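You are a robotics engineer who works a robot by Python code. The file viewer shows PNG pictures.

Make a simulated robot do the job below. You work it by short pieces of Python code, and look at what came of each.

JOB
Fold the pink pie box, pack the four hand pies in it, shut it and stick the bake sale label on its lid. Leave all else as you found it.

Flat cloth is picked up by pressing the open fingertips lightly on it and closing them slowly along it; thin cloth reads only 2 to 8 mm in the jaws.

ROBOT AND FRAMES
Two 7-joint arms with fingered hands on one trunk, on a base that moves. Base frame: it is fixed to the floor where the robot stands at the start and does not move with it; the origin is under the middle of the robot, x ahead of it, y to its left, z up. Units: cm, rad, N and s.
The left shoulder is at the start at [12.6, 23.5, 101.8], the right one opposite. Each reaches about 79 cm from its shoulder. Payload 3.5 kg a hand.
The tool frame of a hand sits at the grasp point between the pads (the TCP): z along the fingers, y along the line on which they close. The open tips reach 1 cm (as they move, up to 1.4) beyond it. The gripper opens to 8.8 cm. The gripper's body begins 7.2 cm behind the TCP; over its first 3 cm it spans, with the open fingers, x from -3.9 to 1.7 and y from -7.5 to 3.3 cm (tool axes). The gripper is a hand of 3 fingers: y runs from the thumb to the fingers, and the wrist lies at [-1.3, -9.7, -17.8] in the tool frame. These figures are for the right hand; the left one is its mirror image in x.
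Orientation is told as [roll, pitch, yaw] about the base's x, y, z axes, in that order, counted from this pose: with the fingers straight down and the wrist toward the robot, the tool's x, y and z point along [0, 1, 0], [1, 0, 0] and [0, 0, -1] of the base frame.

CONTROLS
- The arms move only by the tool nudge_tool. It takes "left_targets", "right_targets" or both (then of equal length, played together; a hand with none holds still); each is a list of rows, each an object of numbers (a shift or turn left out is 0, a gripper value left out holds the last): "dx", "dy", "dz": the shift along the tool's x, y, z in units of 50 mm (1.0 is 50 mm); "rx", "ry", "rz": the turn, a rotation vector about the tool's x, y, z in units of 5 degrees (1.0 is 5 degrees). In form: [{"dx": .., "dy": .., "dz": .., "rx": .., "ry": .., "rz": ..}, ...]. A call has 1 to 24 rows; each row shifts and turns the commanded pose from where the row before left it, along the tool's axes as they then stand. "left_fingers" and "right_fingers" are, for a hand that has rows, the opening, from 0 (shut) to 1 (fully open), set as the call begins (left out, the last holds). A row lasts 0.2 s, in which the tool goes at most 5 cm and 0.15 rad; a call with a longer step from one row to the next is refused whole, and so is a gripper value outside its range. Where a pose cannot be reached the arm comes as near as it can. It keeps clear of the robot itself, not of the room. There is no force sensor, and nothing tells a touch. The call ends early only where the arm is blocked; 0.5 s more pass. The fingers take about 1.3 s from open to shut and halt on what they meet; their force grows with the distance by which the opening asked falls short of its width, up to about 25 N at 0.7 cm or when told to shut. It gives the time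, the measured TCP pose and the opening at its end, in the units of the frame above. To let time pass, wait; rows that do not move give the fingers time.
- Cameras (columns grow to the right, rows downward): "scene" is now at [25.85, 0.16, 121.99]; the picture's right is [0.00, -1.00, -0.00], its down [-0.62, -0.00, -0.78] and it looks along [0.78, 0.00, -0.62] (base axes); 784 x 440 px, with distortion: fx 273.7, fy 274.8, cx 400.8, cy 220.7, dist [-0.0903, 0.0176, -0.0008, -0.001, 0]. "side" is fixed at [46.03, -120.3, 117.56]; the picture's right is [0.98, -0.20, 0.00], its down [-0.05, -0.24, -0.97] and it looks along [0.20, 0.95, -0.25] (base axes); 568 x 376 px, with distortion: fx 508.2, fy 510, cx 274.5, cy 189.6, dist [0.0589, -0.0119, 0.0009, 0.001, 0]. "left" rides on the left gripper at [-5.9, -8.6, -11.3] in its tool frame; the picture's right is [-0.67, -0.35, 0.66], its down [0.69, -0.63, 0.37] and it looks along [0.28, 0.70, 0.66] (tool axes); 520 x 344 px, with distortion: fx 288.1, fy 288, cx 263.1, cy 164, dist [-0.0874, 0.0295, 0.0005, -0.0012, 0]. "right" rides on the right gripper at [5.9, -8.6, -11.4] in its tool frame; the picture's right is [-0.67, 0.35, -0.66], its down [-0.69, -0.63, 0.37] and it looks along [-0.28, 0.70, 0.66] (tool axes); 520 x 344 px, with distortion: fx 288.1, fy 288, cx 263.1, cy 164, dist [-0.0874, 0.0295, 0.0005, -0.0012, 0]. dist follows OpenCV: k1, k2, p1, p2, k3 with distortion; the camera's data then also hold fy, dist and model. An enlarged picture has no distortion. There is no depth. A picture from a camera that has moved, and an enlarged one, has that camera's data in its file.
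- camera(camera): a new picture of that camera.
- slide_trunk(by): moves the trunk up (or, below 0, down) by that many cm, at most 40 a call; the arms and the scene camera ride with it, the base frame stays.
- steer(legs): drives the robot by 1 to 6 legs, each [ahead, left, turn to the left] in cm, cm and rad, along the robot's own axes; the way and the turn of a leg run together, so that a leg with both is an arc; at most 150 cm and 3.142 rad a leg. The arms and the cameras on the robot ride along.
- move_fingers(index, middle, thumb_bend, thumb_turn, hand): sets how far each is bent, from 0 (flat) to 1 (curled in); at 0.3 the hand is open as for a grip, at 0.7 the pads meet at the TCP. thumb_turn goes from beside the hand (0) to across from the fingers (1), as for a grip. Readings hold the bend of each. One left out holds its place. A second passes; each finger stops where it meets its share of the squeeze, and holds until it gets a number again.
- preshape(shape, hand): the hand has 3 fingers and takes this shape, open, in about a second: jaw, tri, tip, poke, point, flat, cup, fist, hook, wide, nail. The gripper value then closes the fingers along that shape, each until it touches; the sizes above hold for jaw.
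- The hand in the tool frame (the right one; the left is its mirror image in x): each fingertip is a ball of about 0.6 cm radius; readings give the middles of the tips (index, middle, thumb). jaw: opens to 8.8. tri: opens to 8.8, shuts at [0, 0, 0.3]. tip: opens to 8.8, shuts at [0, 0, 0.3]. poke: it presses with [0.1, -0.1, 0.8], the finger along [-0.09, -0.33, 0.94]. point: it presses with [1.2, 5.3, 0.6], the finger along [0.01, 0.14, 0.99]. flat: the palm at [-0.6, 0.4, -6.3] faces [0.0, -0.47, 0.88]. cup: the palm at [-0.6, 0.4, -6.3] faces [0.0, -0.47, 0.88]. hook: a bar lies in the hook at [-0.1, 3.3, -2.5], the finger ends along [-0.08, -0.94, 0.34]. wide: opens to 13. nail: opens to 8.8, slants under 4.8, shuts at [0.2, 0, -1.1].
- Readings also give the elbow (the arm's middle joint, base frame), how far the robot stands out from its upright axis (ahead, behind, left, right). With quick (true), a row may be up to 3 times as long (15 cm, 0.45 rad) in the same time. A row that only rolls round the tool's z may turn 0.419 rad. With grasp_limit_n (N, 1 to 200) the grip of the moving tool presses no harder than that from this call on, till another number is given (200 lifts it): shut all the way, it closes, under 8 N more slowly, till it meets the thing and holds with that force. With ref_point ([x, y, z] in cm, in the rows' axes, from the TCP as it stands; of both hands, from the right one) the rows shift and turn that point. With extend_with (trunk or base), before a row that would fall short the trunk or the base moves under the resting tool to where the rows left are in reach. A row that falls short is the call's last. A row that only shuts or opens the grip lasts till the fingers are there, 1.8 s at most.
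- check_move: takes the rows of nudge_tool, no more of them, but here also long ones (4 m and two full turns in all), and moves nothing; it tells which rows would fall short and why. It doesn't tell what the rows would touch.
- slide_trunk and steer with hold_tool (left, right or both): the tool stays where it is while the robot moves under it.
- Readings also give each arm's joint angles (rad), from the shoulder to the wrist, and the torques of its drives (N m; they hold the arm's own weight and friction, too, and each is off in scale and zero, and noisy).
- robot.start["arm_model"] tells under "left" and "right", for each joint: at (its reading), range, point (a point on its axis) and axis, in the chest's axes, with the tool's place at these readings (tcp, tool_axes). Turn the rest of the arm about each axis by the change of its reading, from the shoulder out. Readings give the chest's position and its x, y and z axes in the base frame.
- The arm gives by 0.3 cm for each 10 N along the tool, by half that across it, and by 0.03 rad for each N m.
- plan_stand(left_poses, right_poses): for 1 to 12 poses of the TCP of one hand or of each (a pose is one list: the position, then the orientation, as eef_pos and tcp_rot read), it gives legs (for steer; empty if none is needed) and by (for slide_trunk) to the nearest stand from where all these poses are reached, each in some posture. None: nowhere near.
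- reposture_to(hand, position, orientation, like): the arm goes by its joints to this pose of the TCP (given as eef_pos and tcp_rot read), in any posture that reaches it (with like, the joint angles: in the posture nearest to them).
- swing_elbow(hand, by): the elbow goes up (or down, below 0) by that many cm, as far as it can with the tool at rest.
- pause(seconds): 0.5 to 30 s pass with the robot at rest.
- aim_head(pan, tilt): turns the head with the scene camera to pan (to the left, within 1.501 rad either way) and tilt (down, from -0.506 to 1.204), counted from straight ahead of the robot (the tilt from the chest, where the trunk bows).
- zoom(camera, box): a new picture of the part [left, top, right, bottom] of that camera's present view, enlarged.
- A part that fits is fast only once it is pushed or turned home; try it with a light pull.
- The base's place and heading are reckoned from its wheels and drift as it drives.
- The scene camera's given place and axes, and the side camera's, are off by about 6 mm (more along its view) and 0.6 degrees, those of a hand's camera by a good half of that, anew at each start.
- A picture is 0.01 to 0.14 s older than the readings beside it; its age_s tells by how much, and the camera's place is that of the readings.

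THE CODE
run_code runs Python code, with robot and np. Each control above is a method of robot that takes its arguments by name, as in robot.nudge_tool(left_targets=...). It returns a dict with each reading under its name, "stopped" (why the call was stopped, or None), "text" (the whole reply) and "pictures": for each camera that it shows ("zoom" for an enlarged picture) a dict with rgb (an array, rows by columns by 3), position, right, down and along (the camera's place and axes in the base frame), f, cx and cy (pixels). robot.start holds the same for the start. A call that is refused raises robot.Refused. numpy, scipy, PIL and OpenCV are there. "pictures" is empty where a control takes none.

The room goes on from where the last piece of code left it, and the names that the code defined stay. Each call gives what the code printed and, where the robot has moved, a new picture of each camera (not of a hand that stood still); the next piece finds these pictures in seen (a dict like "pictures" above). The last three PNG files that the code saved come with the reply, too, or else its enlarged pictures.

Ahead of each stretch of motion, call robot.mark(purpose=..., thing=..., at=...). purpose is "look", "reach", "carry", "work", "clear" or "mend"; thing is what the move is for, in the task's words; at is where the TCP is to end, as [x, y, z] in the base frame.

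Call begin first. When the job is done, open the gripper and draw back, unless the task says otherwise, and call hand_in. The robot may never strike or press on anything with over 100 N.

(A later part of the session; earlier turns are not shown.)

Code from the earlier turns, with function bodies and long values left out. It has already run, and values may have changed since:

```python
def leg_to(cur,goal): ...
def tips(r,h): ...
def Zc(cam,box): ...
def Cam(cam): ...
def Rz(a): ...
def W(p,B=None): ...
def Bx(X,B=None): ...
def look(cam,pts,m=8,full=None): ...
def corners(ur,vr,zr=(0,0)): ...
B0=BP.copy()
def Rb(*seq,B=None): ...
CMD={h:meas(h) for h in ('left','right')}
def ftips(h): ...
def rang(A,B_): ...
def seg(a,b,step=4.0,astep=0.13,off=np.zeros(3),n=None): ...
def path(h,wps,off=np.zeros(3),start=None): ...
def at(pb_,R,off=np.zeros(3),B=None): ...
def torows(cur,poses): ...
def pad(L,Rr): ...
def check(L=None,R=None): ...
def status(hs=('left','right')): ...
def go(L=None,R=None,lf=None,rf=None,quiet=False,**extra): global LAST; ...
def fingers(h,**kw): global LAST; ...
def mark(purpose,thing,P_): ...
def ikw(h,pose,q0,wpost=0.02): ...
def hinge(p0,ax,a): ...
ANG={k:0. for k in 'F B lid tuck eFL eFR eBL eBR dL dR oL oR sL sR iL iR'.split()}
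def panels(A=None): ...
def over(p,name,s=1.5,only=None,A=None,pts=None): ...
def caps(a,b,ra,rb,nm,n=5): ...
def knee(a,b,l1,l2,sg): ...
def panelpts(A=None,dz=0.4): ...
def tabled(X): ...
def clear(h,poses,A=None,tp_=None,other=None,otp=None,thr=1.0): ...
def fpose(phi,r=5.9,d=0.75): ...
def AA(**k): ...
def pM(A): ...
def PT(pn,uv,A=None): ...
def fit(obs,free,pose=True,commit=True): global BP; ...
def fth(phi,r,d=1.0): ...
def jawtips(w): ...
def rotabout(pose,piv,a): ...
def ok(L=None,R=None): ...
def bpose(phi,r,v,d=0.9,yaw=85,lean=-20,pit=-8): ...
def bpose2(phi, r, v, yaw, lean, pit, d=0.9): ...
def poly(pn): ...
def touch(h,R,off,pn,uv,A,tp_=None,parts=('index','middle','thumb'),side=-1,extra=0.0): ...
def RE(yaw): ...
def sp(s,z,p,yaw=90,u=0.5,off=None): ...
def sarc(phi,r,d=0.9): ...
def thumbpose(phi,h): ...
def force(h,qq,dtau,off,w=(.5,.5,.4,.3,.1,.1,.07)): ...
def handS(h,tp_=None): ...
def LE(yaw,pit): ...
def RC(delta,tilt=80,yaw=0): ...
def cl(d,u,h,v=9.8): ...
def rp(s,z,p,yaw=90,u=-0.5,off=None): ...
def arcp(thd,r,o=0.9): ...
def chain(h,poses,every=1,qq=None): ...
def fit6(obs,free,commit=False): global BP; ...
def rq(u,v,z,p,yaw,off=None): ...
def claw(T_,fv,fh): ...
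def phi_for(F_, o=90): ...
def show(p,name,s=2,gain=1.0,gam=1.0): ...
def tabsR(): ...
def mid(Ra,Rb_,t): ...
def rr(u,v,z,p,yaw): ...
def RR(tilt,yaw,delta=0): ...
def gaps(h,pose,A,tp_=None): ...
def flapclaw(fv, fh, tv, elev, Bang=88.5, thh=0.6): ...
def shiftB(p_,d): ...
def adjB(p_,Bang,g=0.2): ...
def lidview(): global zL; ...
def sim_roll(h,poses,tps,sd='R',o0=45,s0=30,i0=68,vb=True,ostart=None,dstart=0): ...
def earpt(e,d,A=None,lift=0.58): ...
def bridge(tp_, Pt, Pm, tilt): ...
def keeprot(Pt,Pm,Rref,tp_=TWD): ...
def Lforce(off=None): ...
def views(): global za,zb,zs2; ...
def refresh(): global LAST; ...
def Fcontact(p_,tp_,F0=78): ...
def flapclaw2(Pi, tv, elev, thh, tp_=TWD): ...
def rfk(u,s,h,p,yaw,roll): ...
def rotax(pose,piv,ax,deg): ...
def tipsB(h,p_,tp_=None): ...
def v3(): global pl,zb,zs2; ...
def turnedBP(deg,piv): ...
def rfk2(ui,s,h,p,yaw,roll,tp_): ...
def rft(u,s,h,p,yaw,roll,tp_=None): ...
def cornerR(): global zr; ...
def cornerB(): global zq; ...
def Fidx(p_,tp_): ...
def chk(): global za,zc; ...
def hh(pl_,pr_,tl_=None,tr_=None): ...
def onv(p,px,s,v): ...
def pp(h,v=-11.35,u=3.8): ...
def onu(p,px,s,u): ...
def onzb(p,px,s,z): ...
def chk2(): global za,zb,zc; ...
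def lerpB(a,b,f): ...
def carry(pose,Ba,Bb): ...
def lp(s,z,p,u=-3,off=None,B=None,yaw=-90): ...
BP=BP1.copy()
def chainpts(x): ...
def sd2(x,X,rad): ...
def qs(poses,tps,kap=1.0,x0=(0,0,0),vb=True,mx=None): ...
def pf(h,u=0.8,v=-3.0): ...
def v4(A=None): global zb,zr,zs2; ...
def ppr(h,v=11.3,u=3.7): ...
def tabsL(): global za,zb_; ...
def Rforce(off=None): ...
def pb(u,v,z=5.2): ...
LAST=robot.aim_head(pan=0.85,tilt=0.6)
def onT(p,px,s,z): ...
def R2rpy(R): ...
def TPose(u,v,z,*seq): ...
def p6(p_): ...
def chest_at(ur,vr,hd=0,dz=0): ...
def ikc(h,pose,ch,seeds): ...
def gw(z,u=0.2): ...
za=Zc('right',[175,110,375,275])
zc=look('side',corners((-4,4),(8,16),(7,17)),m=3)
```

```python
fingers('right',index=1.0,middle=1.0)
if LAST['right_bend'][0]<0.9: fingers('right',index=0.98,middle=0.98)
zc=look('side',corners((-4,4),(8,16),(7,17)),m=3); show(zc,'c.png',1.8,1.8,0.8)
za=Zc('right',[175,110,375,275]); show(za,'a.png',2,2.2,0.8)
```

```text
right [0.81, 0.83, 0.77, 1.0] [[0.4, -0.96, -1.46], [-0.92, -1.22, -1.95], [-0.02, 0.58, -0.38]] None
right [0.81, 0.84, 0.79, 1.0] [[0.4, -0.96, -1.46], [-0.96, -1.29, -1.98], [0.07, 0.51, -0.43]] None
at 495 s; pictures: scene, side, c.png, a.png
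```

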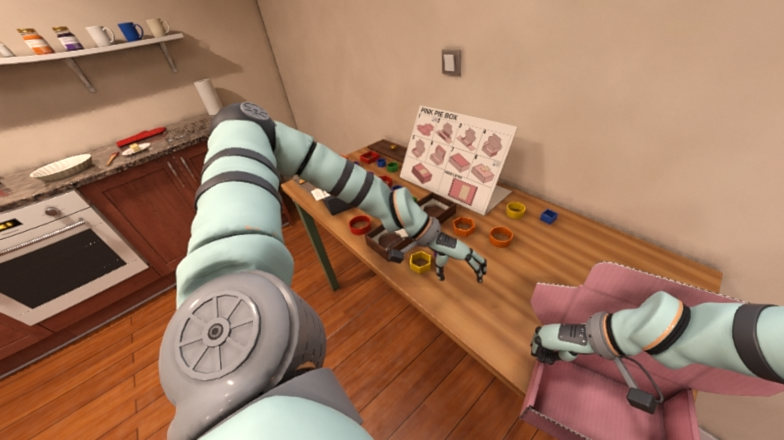

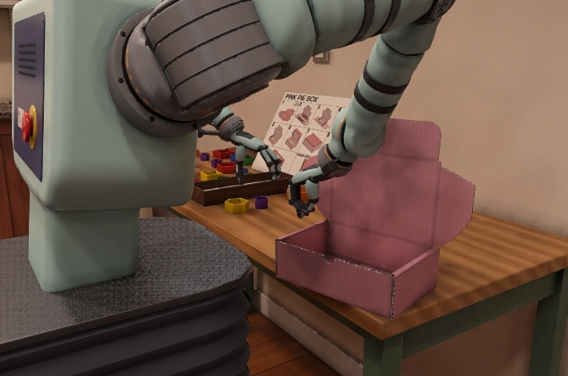

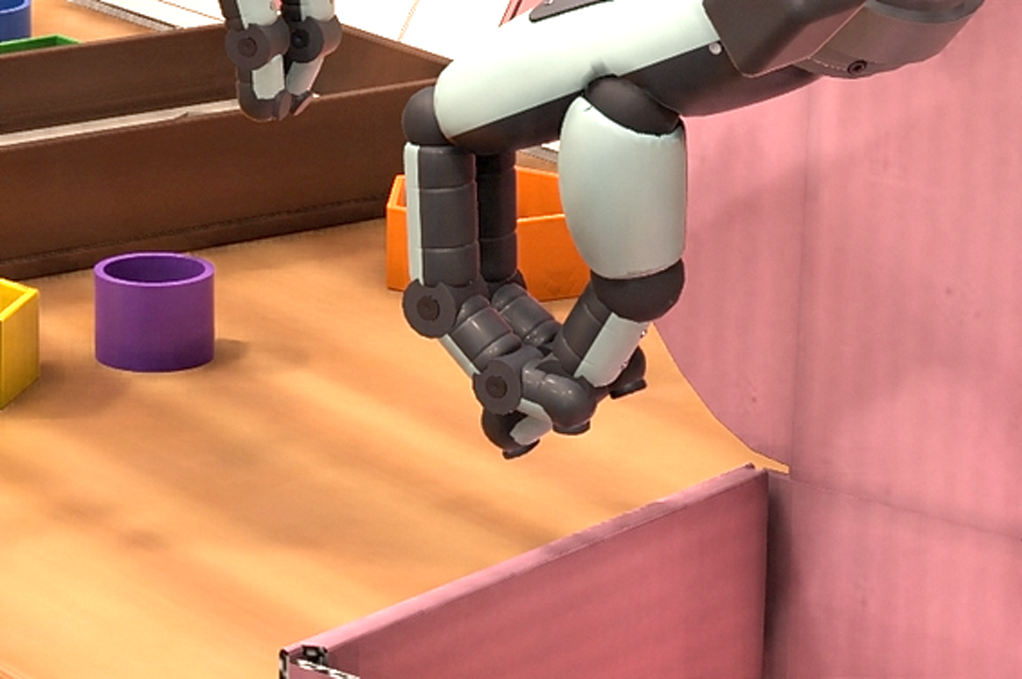

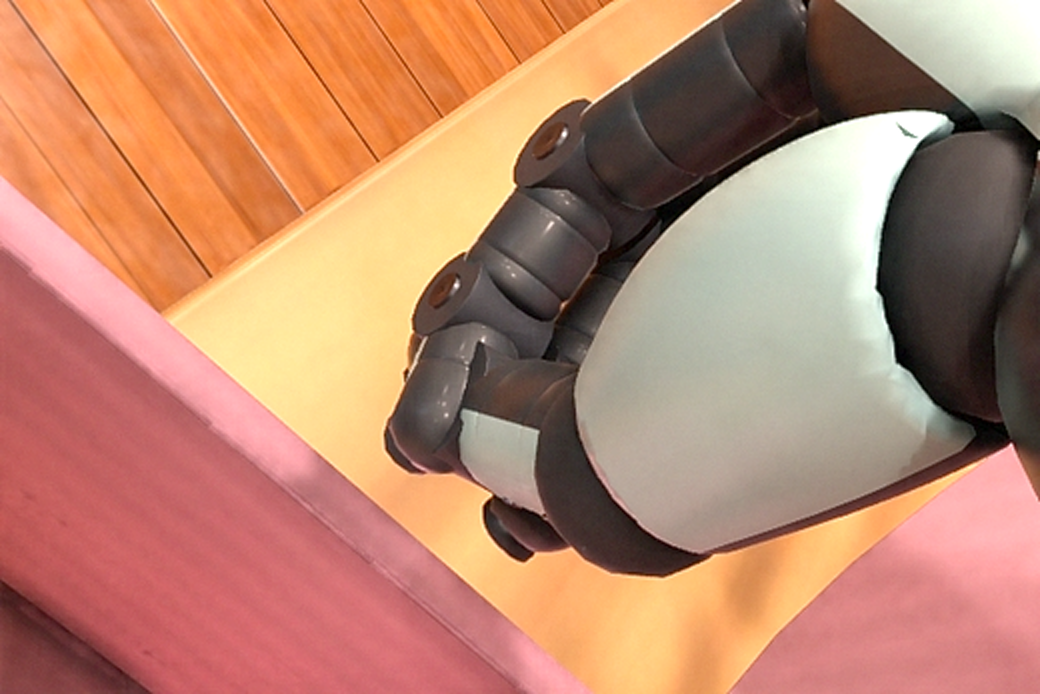

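```python
LAST=robot.preshape(shape='flat',hand='right'); print(LAST['right_bend'],LAST['right_fingertips'],LAST['stopped'],LAST['right_shape'])
zc=look('side',corners((-5,4),(6,20),(7,17)),m=3); show(zc,'c.png',1.8,1.8,0.8)
```

```text
[0.71, 0.06, 0.33, 0.81] [[1.1, 1.55, -1.06], [-0.9, 8.3, -0.99], [0.8, 2.57, -1.0]] None flat
at 496 s; pictures: scene, right, side, c.png
```

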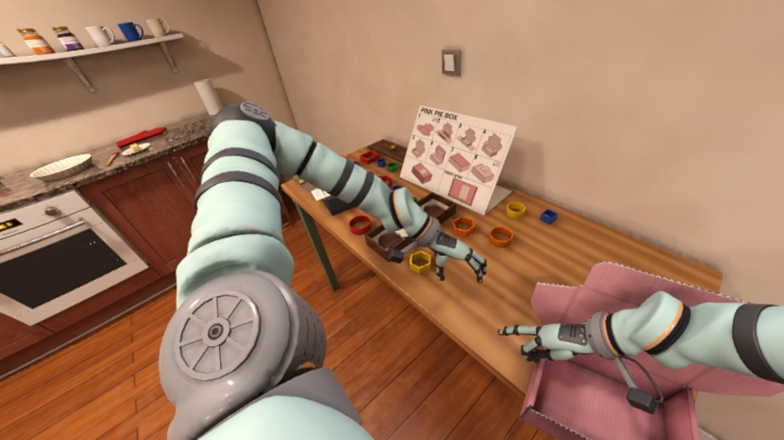

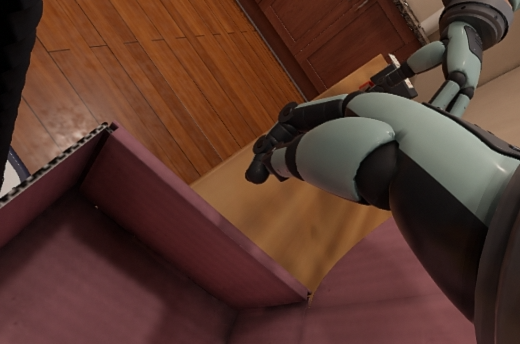

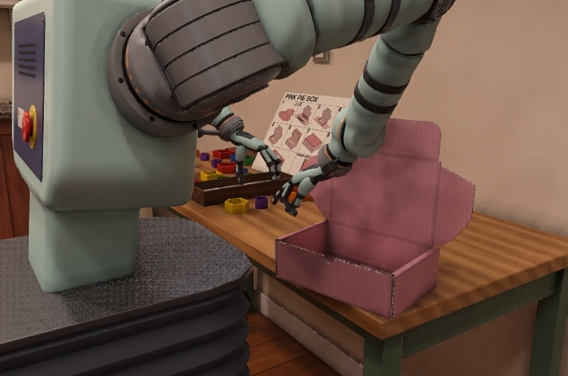

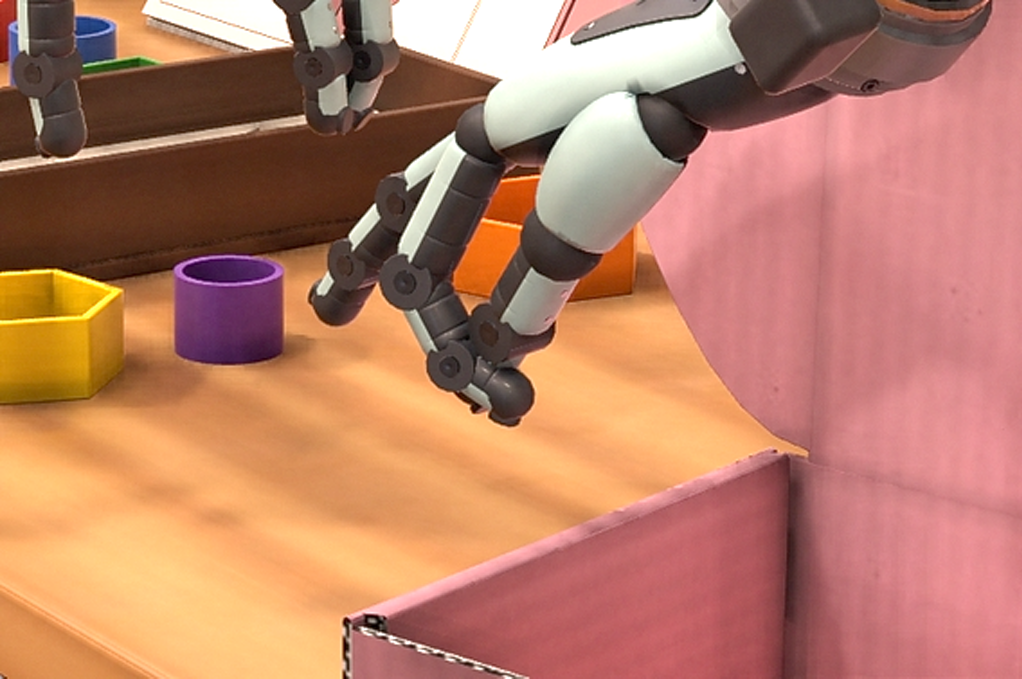

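```python
LAST=robot.preshape(shape='jaw',hand='right'); print(LAST['right_bend'],LAST['right_fingertips'],LAST['stopped'],LAST['right_shape'])
zc=look('side',corners((-5,4),(4,20),(7,17)),m=3); show(zc,'c.png',1.8,1.8,0.8)
```

```text
[0.36, 0.28, 0.34, 0.94] [[0.71, 4.18, 0.44], [-0.85, 5.2, 0.34], [0.29, -3.16, 0.52]] None jaw
at 497 s; pictures: scene, side, c.png
```

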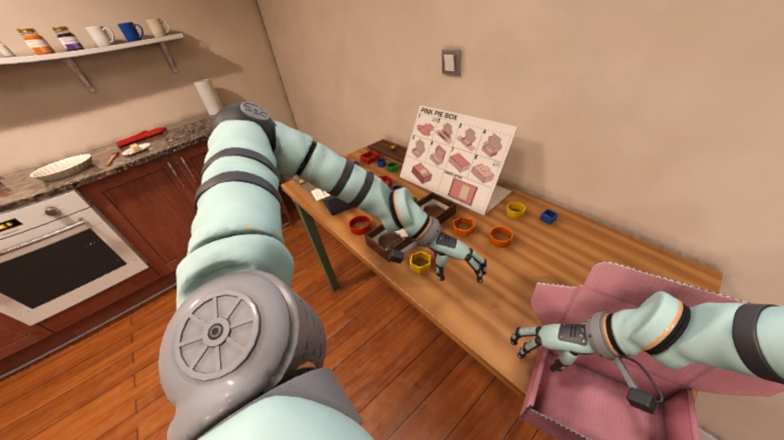

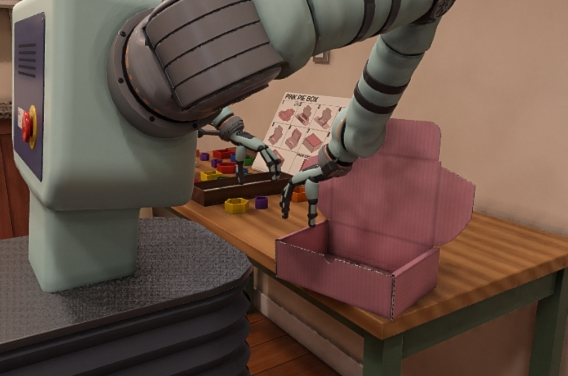

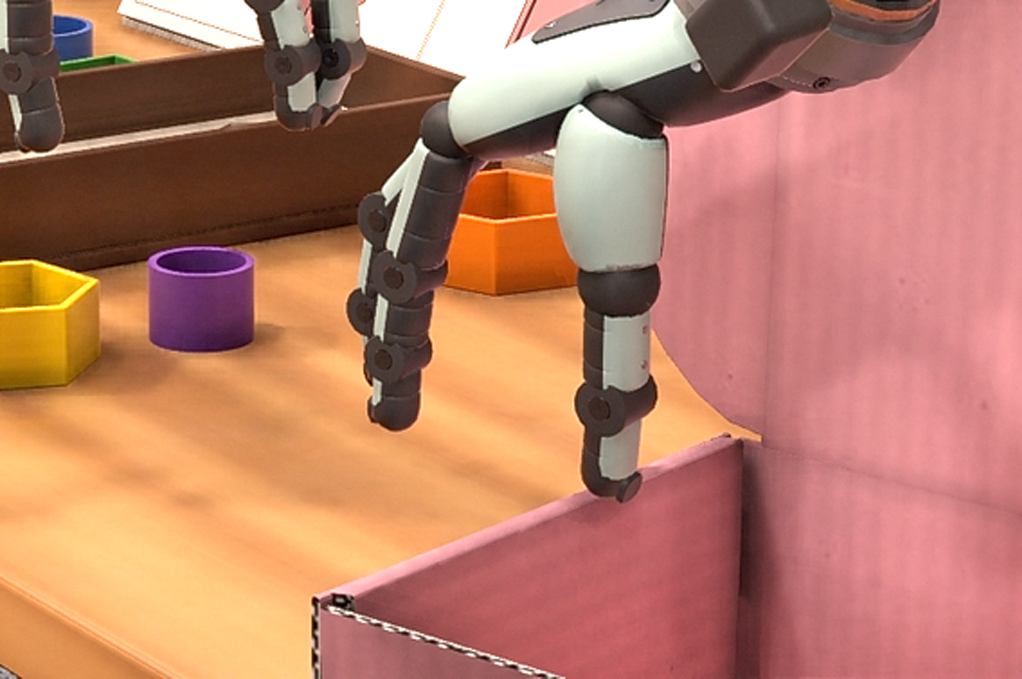

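```python
zb=look('scene',corners((-10,11),(-14,14),(0,9)),m=4); show(zb,'a.png',1.6,1.2,0.9)
zs2=look('side',corners((-10,11),(-14,13),(0,8)),m=6); show(zs2,'c.png',2,1.3,0.9)
za=look('right',corners((-7,7),(9.5,11.6),(-0.7,1)),m=4); show(za,'b.png',2,2.6,0.75)
```

```text
at 497 s; pictures: a.png, c.png, b.png
```

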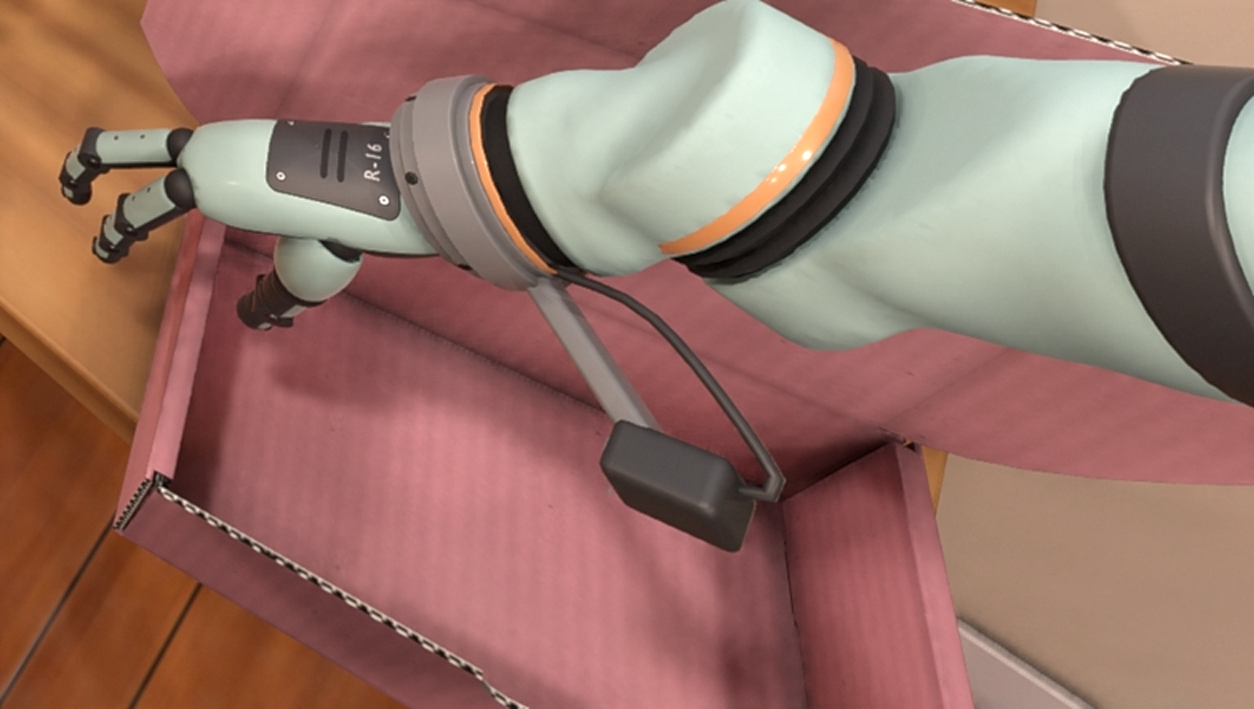

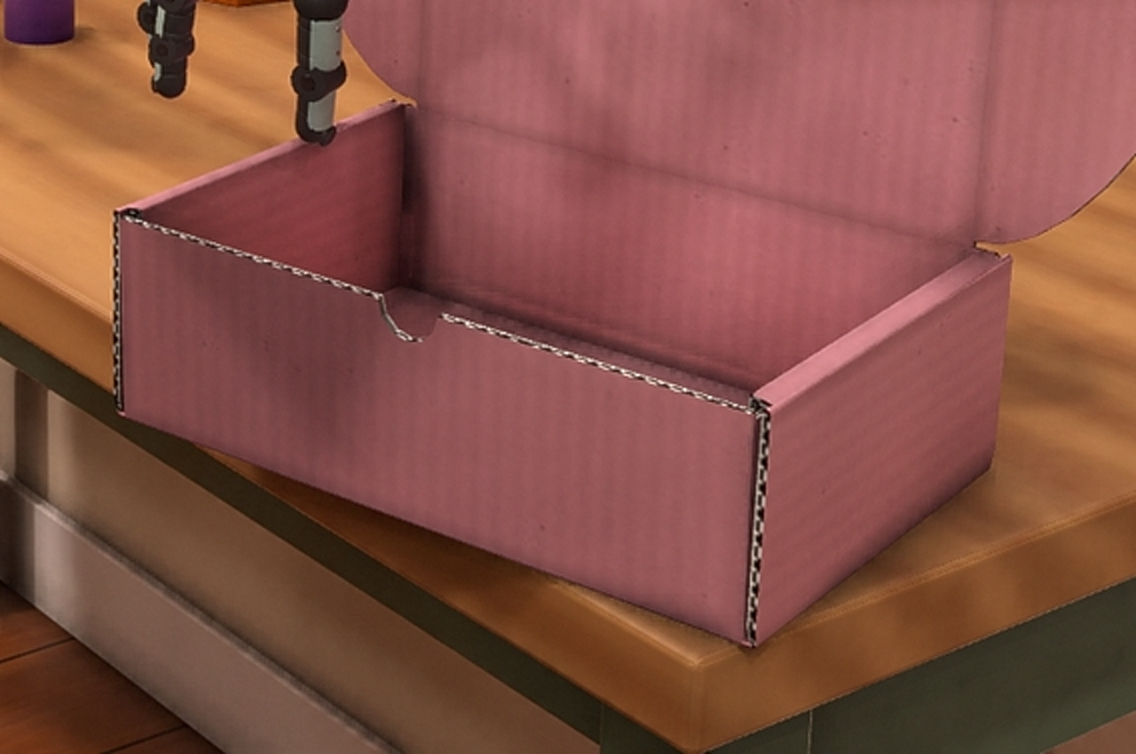

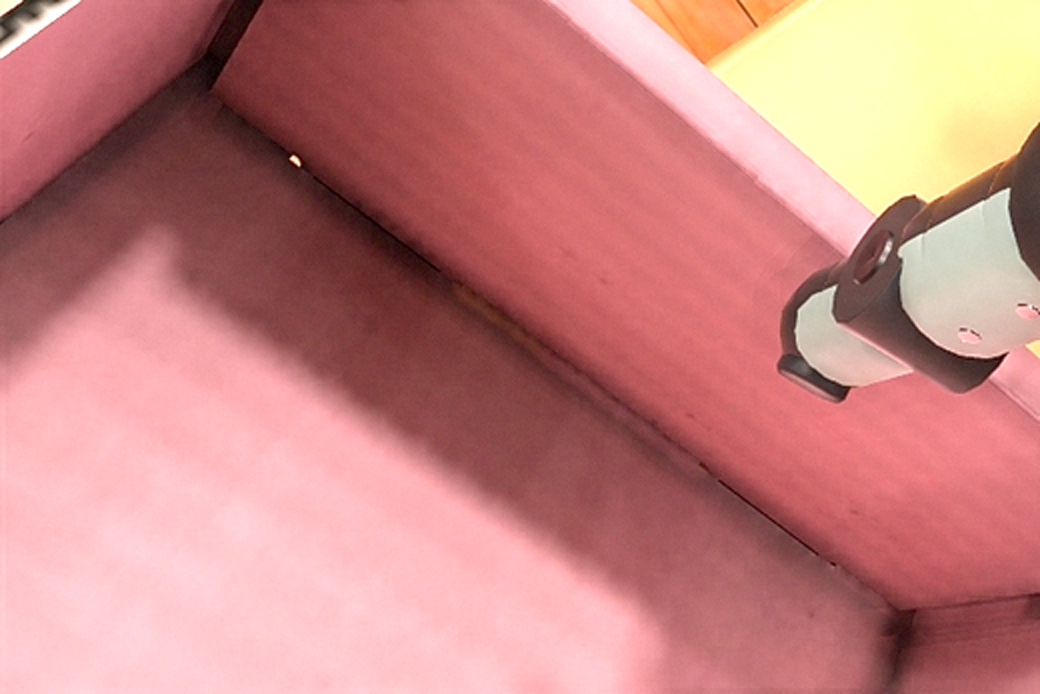

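```python
BPold=BP.copy()
obs=[(zb,1.6,[('oL',(-7.8,18.95,-0.15),(157,474)),('oL',(-7.8,11.9,-0.15),(118,527)),('oR',(7.8,-18.95,-0.15),(917,449))]),
     (zs2,2,[('oL',(-7.8,18.95,-0.15),(117,212)),('oL',(-7.8,11.9,-0.15),(120,413)),('oR',(-7.8,-18.95,-0.15),(767,405)),('oR',(-7.8,-11.9,-0.15),(751,645)),('oR',(7.8,-18.95,-0.15),(1009,255)),('oL',(7.8,18.95,-0.15),(394,101))])]
fit(obs,[]); print(Bx(BP[:3],BPold),np.degrees(BP[3]-BPold[3]))
RG=Rb('y',-3,'z',90)
R=path('right',[(gw(8.6,0.3),1.0),(gw(4.7,0.3),1.3)])
L=path('left',[((CMD['left'][0]+[0,0,3.5],CMD['left'][1]),1.0)])
for p_ in R: print(Bx(p_[0]).round(1),gaps('right',p_,ANG,jawtips(4.4)))
mark('reach','pie box',R[-1][0])
go(L,R,rf=0.45)
zr=Cam('right'); over(zr,'b.png',2,pts=tips(LAST,'right'),only=['sL','iL','F'])
```

```text
pose in T [-10.11 -15.74   0.  ] rot 15.2 {} res [0.36 0.2  0.29 0.22 0.08 0.3  0.07 0.17 0.28]
[ 0.299 -0.47   0.   ] -0.18075522205300476
[ 0.3 11.5  8.6] {'wrist/tuck': 1.0}
[ 0.3 11.5  7.3] {'wrist/tuck': 1.0}
[ 0.3 11.5  6. ] {'wrist/tuck': 0.99}
[ 0.3 11.5  4.7] {'wrist/tuck': 0.99}
t 498.8
left tcp [ 8.18 31.35 15.73] err [-0.02 -0.05 -0.08] [0. 0. 0.] w 6.86 bend [0.39, 0.39, 0.39, 0.98]
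   tips [[9.02, 27.41, 16.19], [10.25, 27.87, 16.11], [6.87, 35.07, 14.71]] tq [7.2, -0.71, 4.89, -1.16, 0.22, 0.01, 0.07] q [1.97, 1.69, -2.37, 2.05, -0.4, 0.38, 1.63] elb [-11.  60.  49.]
right tcp [ 0.34 11.55  4.93] err [0.04 0.07 0.23] [-0.  -0.4 -0.2] w 3.9 bend [0.52, 0.52, 0.53, 1.0]
   tips [[-0.19, 14.03, 4.8], [1.24, 14.17, 4.62], [0.29, 8.98, 4.61]] tq [9.74, 3.62, 3.64, -1.74, 0.07, 0.18, -0.02] q [1.89, 0.34, -2.19, 1.52, 0.08, 0.39, 1.23] elb [-11. -14.  44.]
at 499 s; pictures: scene, right, left, side, b.png
```

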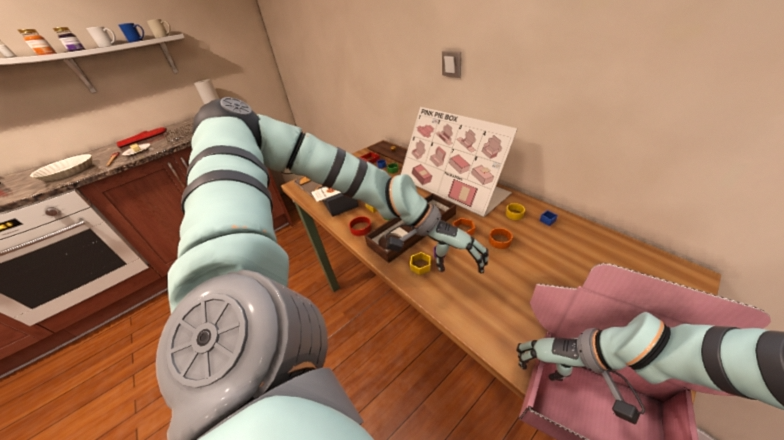

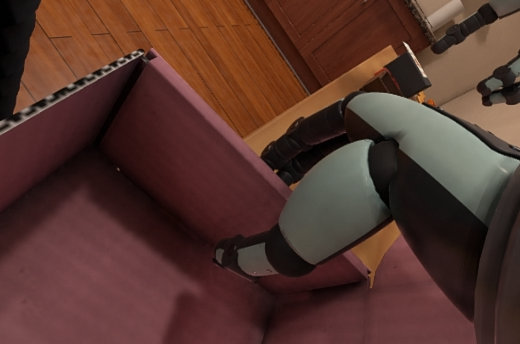

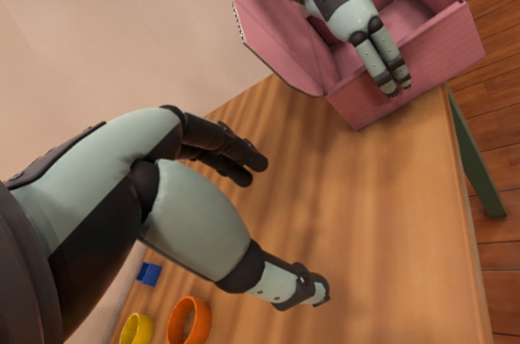

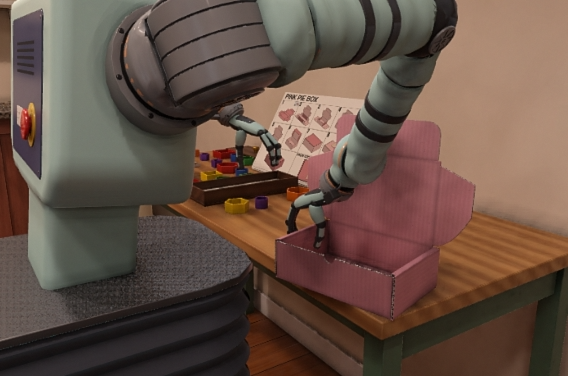

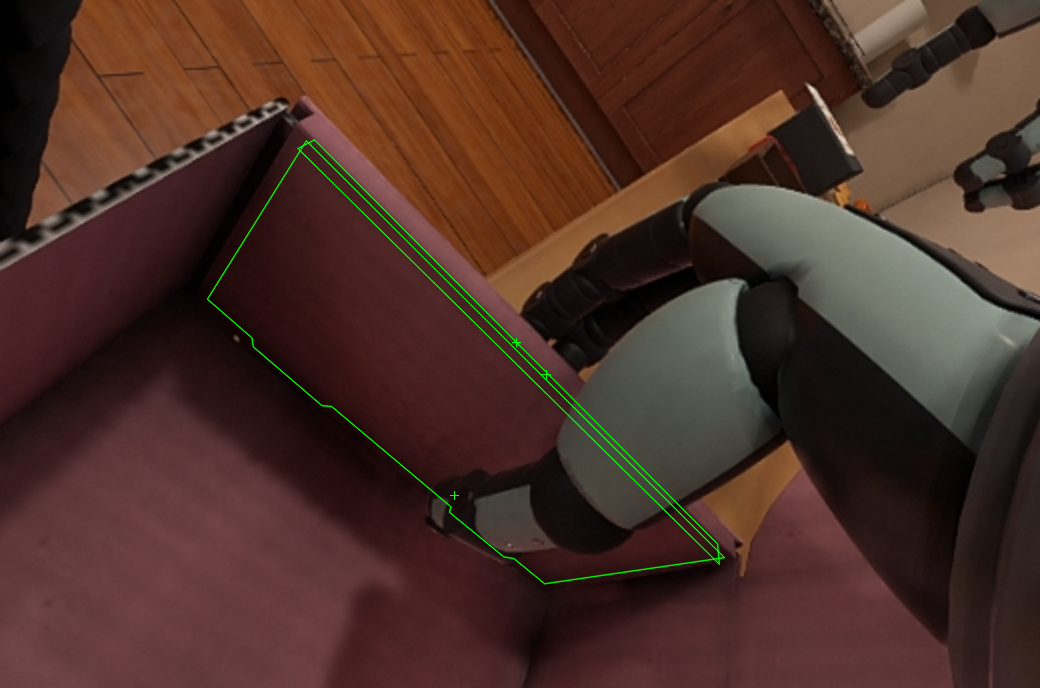

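```python
mark('reach','pie box',CMD['right'][0])
go(None,[CMD['right']]*3,rf=0.0,grasp_limit_n=12)
if 0.5<LAST['right_width']<1.3:
    BPa=BP.copy(); BP1=np.r_[W([-9.6,-14.6,0],B0),B0[3]]
    fs_=(1-np.cos(np.pi*np.arange(1,9)/8))/2
    R=[carry(CMD['right'],BPa,lerpB(BPa,BP1,f)) for f in fs_]
    if ok(None,R):
        mark('carry','pie box',W(Bx(R[-1][0],B0)+[3.6,27.1,0],B0))
        go(None,R); BP=BP1.copy(); status(('right',))
        zb=look('scene',corners((-10,11),(-14,14),(0,9)),m=4); over(zb,'a.png',1.6)
        zs2=look('side',corners((-10,11),(-14,13),(0,8)),m=6); over(zs2,'c.png',2,only=['F','oR','oL','B'])
```

```text
t 501.0
left tcp [ 8.2  31.34 15.73] err [-0.01 -0.06 -0.08] [0. 0. 0.] w 6.86 bend [0.39, 0.39, 0.39, 0.98]
   tips [[9.04, 27.4, 16.19], [10.26, 27.85, 16.11], [6.89, 35.06, 14.71]] tq [7.32, 0.04, 4.87, -0.86, 0.2, 0.0, 0.08] q [1.97, 1.69, -2.37, 2.05, -0.4, 0.38, 1.63] elb [-11.  60.  49.]
right tcp [ 0.34 11.55  4.91] err [0.04 0.07 0.21] [-0.  -0.4 -0.2] w 0.31 bend [0.7, 0.69, 0.66, 1.0]
   tips [[-0.14, 12.12, 4.66], [1.31, 12.11, 4.46], [0.34, 10.43, 4.68]] tq [9.7, 4.81, 3.47, -1.38, 0.12, 0.21, 0.01] q [1.88, 0.34, -2.19, 1.52, 0.08, 0.39, 1.23] elb [-11. -14.  44.]
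at 501 s; pictures: scene, right, side
```

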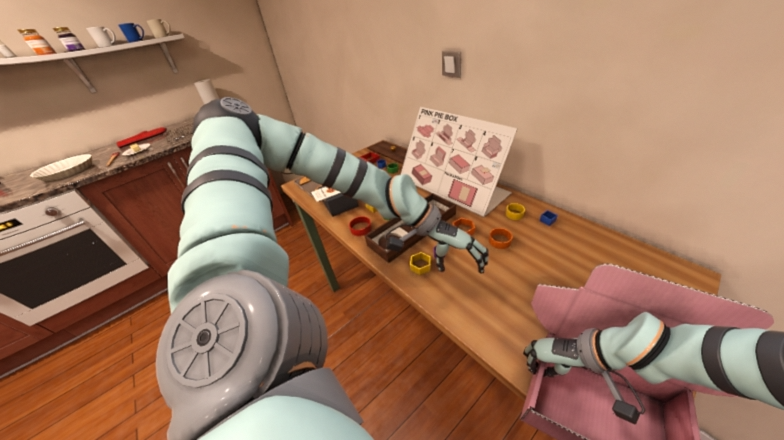

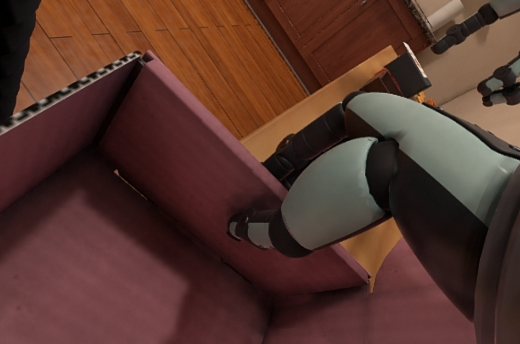

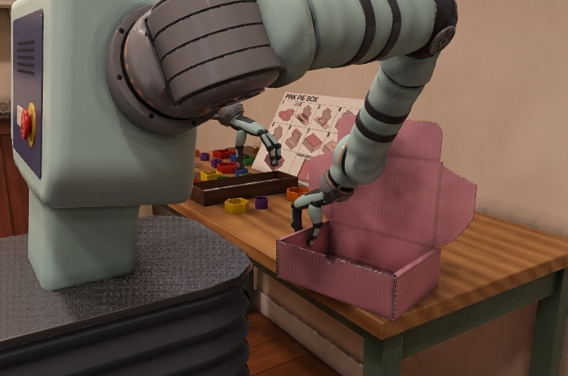

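```python
BPa=BP.copy(); BP1=np.r_[W([-9.6,-14.6,0],B0),B0[3]]
fs_=(1-np.cos(np.pi*np.arange(1,8)/7))/2
R=[carry(CMD['right'],BPa,lerpB(BPa,BP1,f)) for f in fs_]
if ok(None,R):
    mark('carry','pie box',W(Bx(R[-1][0],B0)+[3.6,27.1,0],B0))
    go(None,R,quiet=True); BP=BP1.copy(); status(('right',))
    zb=look('scene',corners((-10,11),(-14,14),(0,9)),m=4); over(zb,'a.png',1.6)
    za=look('right',corners((-6.3,-2),(10.4,11.6),(-0.7,0.5)),m=3); show(za,'b.png',2,2.6,0.75)
    zs2=look('side',corners((-10,11),(-14,13),(0,8)),m=6); over(zs2,'c.png',2,only=['F','oR','oL','B'])
```

```text
check n=7: every row is in reach
right tcp [ 0.34 11.46  4.85] err [ 0.04 -0.02  0.15] [ 0.  -0.2  0.4] w 0.37 bend [0.7, 0.7, 0.66, 1.0]
   tips [[-0.16, 12.02, 4.6], [1.28, 12.08, 4.6], [0.43, 10.42, 4.49]] tq [9.31, 4.71, 3.82, -1.59, 0.15, 0.09, 0.03] q [1.89, 0.3, -2.2, 1.46, 0.22, 0.24, 1.39] elb [ -7. -17.  43.]
at 503 s; pictures: scene, right, side, a.png, b.png, c.png
```

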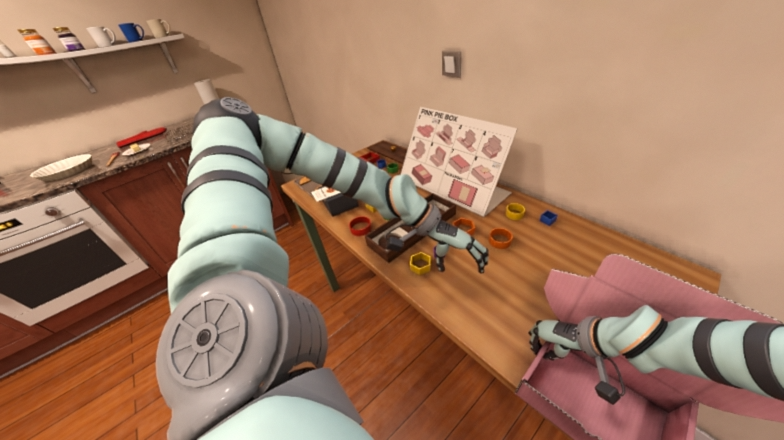

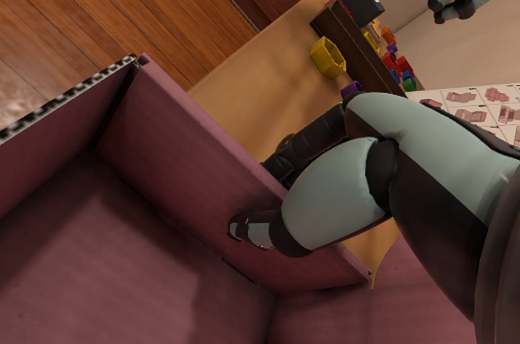

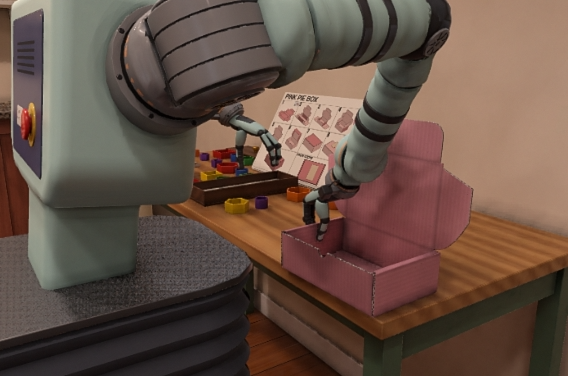

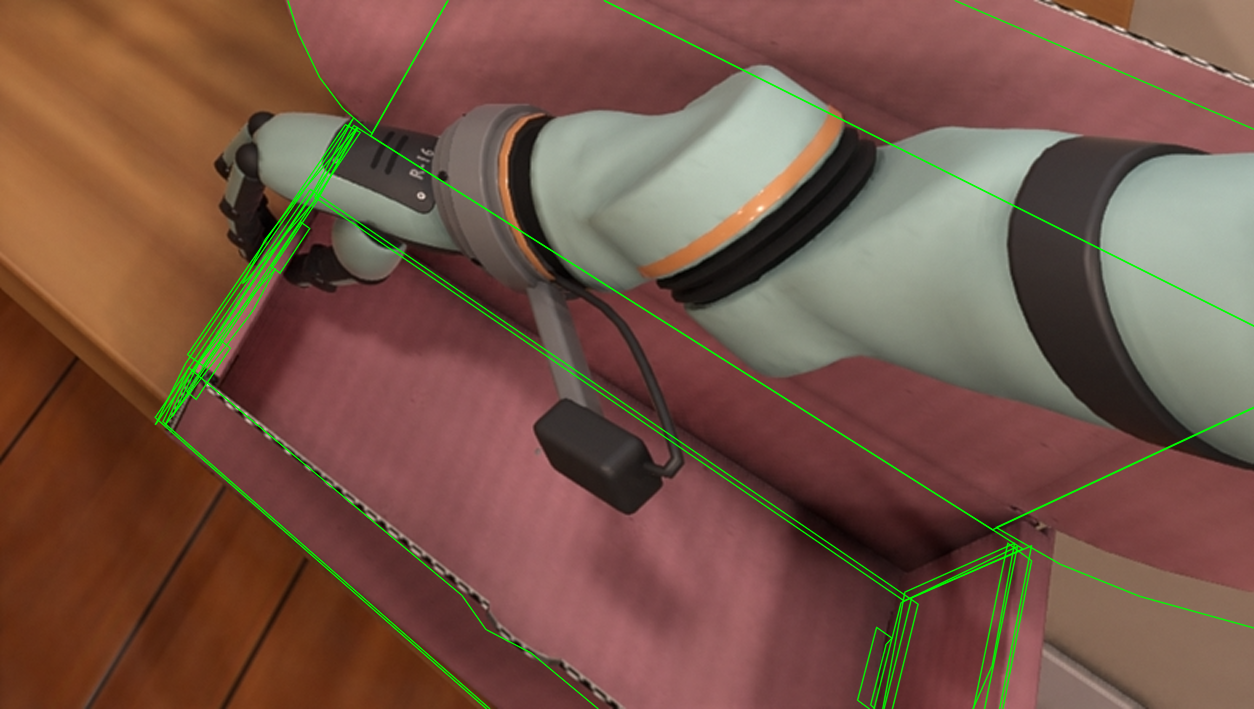

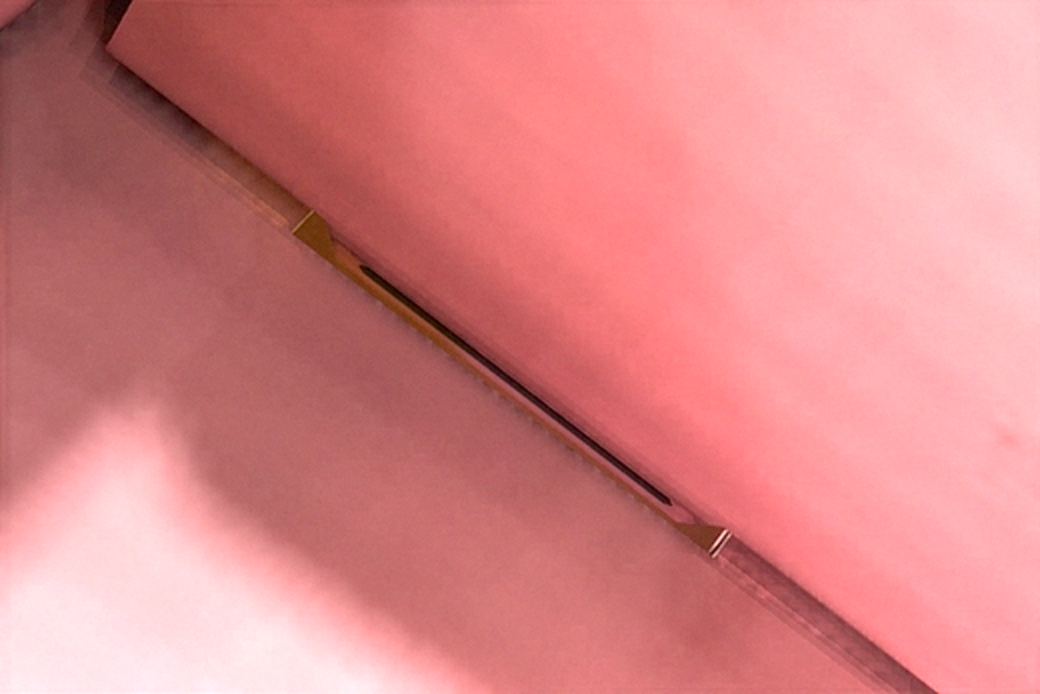

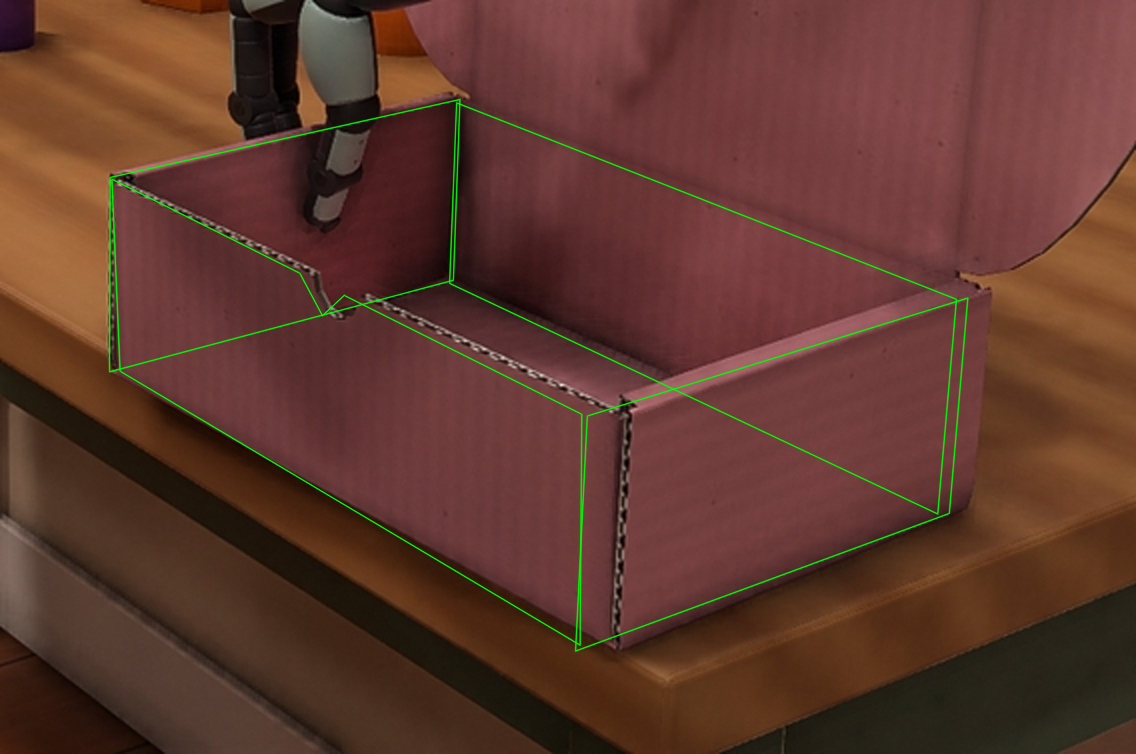

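```python
def base(): return np.array(LAST['robot x, y, heading'],float)
def drive(du,dv,dth=0.0,**kw):
    global LAST
    b0=base(); d=Rz(B0[3])@np.array([du,dv,0]); leg=leg_to(b0,[b0[0]+d[0],b0[1]+d[1],b0[2]+dth])
    LAST=robot.steer(legs=[leg],**kw); b1=base(); print('leg',np.round(leg,2),'now',Bx(np.r_[b1[:2],0],B0)[:2].round(1),round(np.degrees(b1[2]-B0[3]),1),LAST['stopped'],LAST['time'])
    Ba=np.r_[b0[:2],0,b0[2]]; Bb=np.r_[b1[:2],0,b1[2]]
    for h in CMD:
        if kw.get('hold_tool') not in (h,'both'): CMD[h]=carry(CMD[h],Ba,Bb)
    return Ba,Bb
Ba,Bb=drive(3.3,27.1)
BP=np.r_[W(Bx(BP[:3],Ba),Bb),BP[3]+Bb[3]-Ba[3]]; status()
ps=Cam('scene'); show(ps,'a.png',2)
zs2=look('side',corners((-10,11),(-14,22),(0,8)),m=6); over(zs2,'c.png',2,only=['F','oR','oL','B'])
zt=look('scene',W([[u,v,0] for u in (-14,14) for v in (68,114)],B0),m=6); show(zt,'b.png',1.8)
```

```text
leg [ 2.82 27.15  0.  ] now [-49.6  15.4] -1.2 None 505.0
left tcp [-1.31 31.75 15.71] err [-0.48  0.43 -0.1 ] [-0.  -0.2  0.3] w 6.86 bend [0.39, 0.39, 0.39, 0.98]
   tips [[0.56, 28.18, 16.18], [1.62, 28.94, 16.11], [-3.56, 34.98, 14.68]] tq [7.74, -0.77, 4.71, -0.63, 0.13, -0.03, 0.11] q [1.97, 1.69, -2.37, 2.05, -0.4, 0.38, 1.63] elb [-27.  54.  49.]
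right tcp [ 0.06 11.87  4.73] err [-0.24  0.39  0.03] [-0.1 -0.2  0.4] w 0.42 bend [0.7, 0.7, 0.66, 1.0]
   tips [[-0.35, 12.42, 4.42], [0.93, 12.54, 4.49], [0.16, 10.83, 4.38]] tq [9.54, 4.79, 3.79, -1.53, 0.05, 0.04, -0.11] q [1.89, 0.3, -2.2, 1.46, 0.22, 0.24, 1.39] elb [ -8. -16.  43.]
at 505 s; pictures: scene, right, left, side, a.png, c.png, b.png
```

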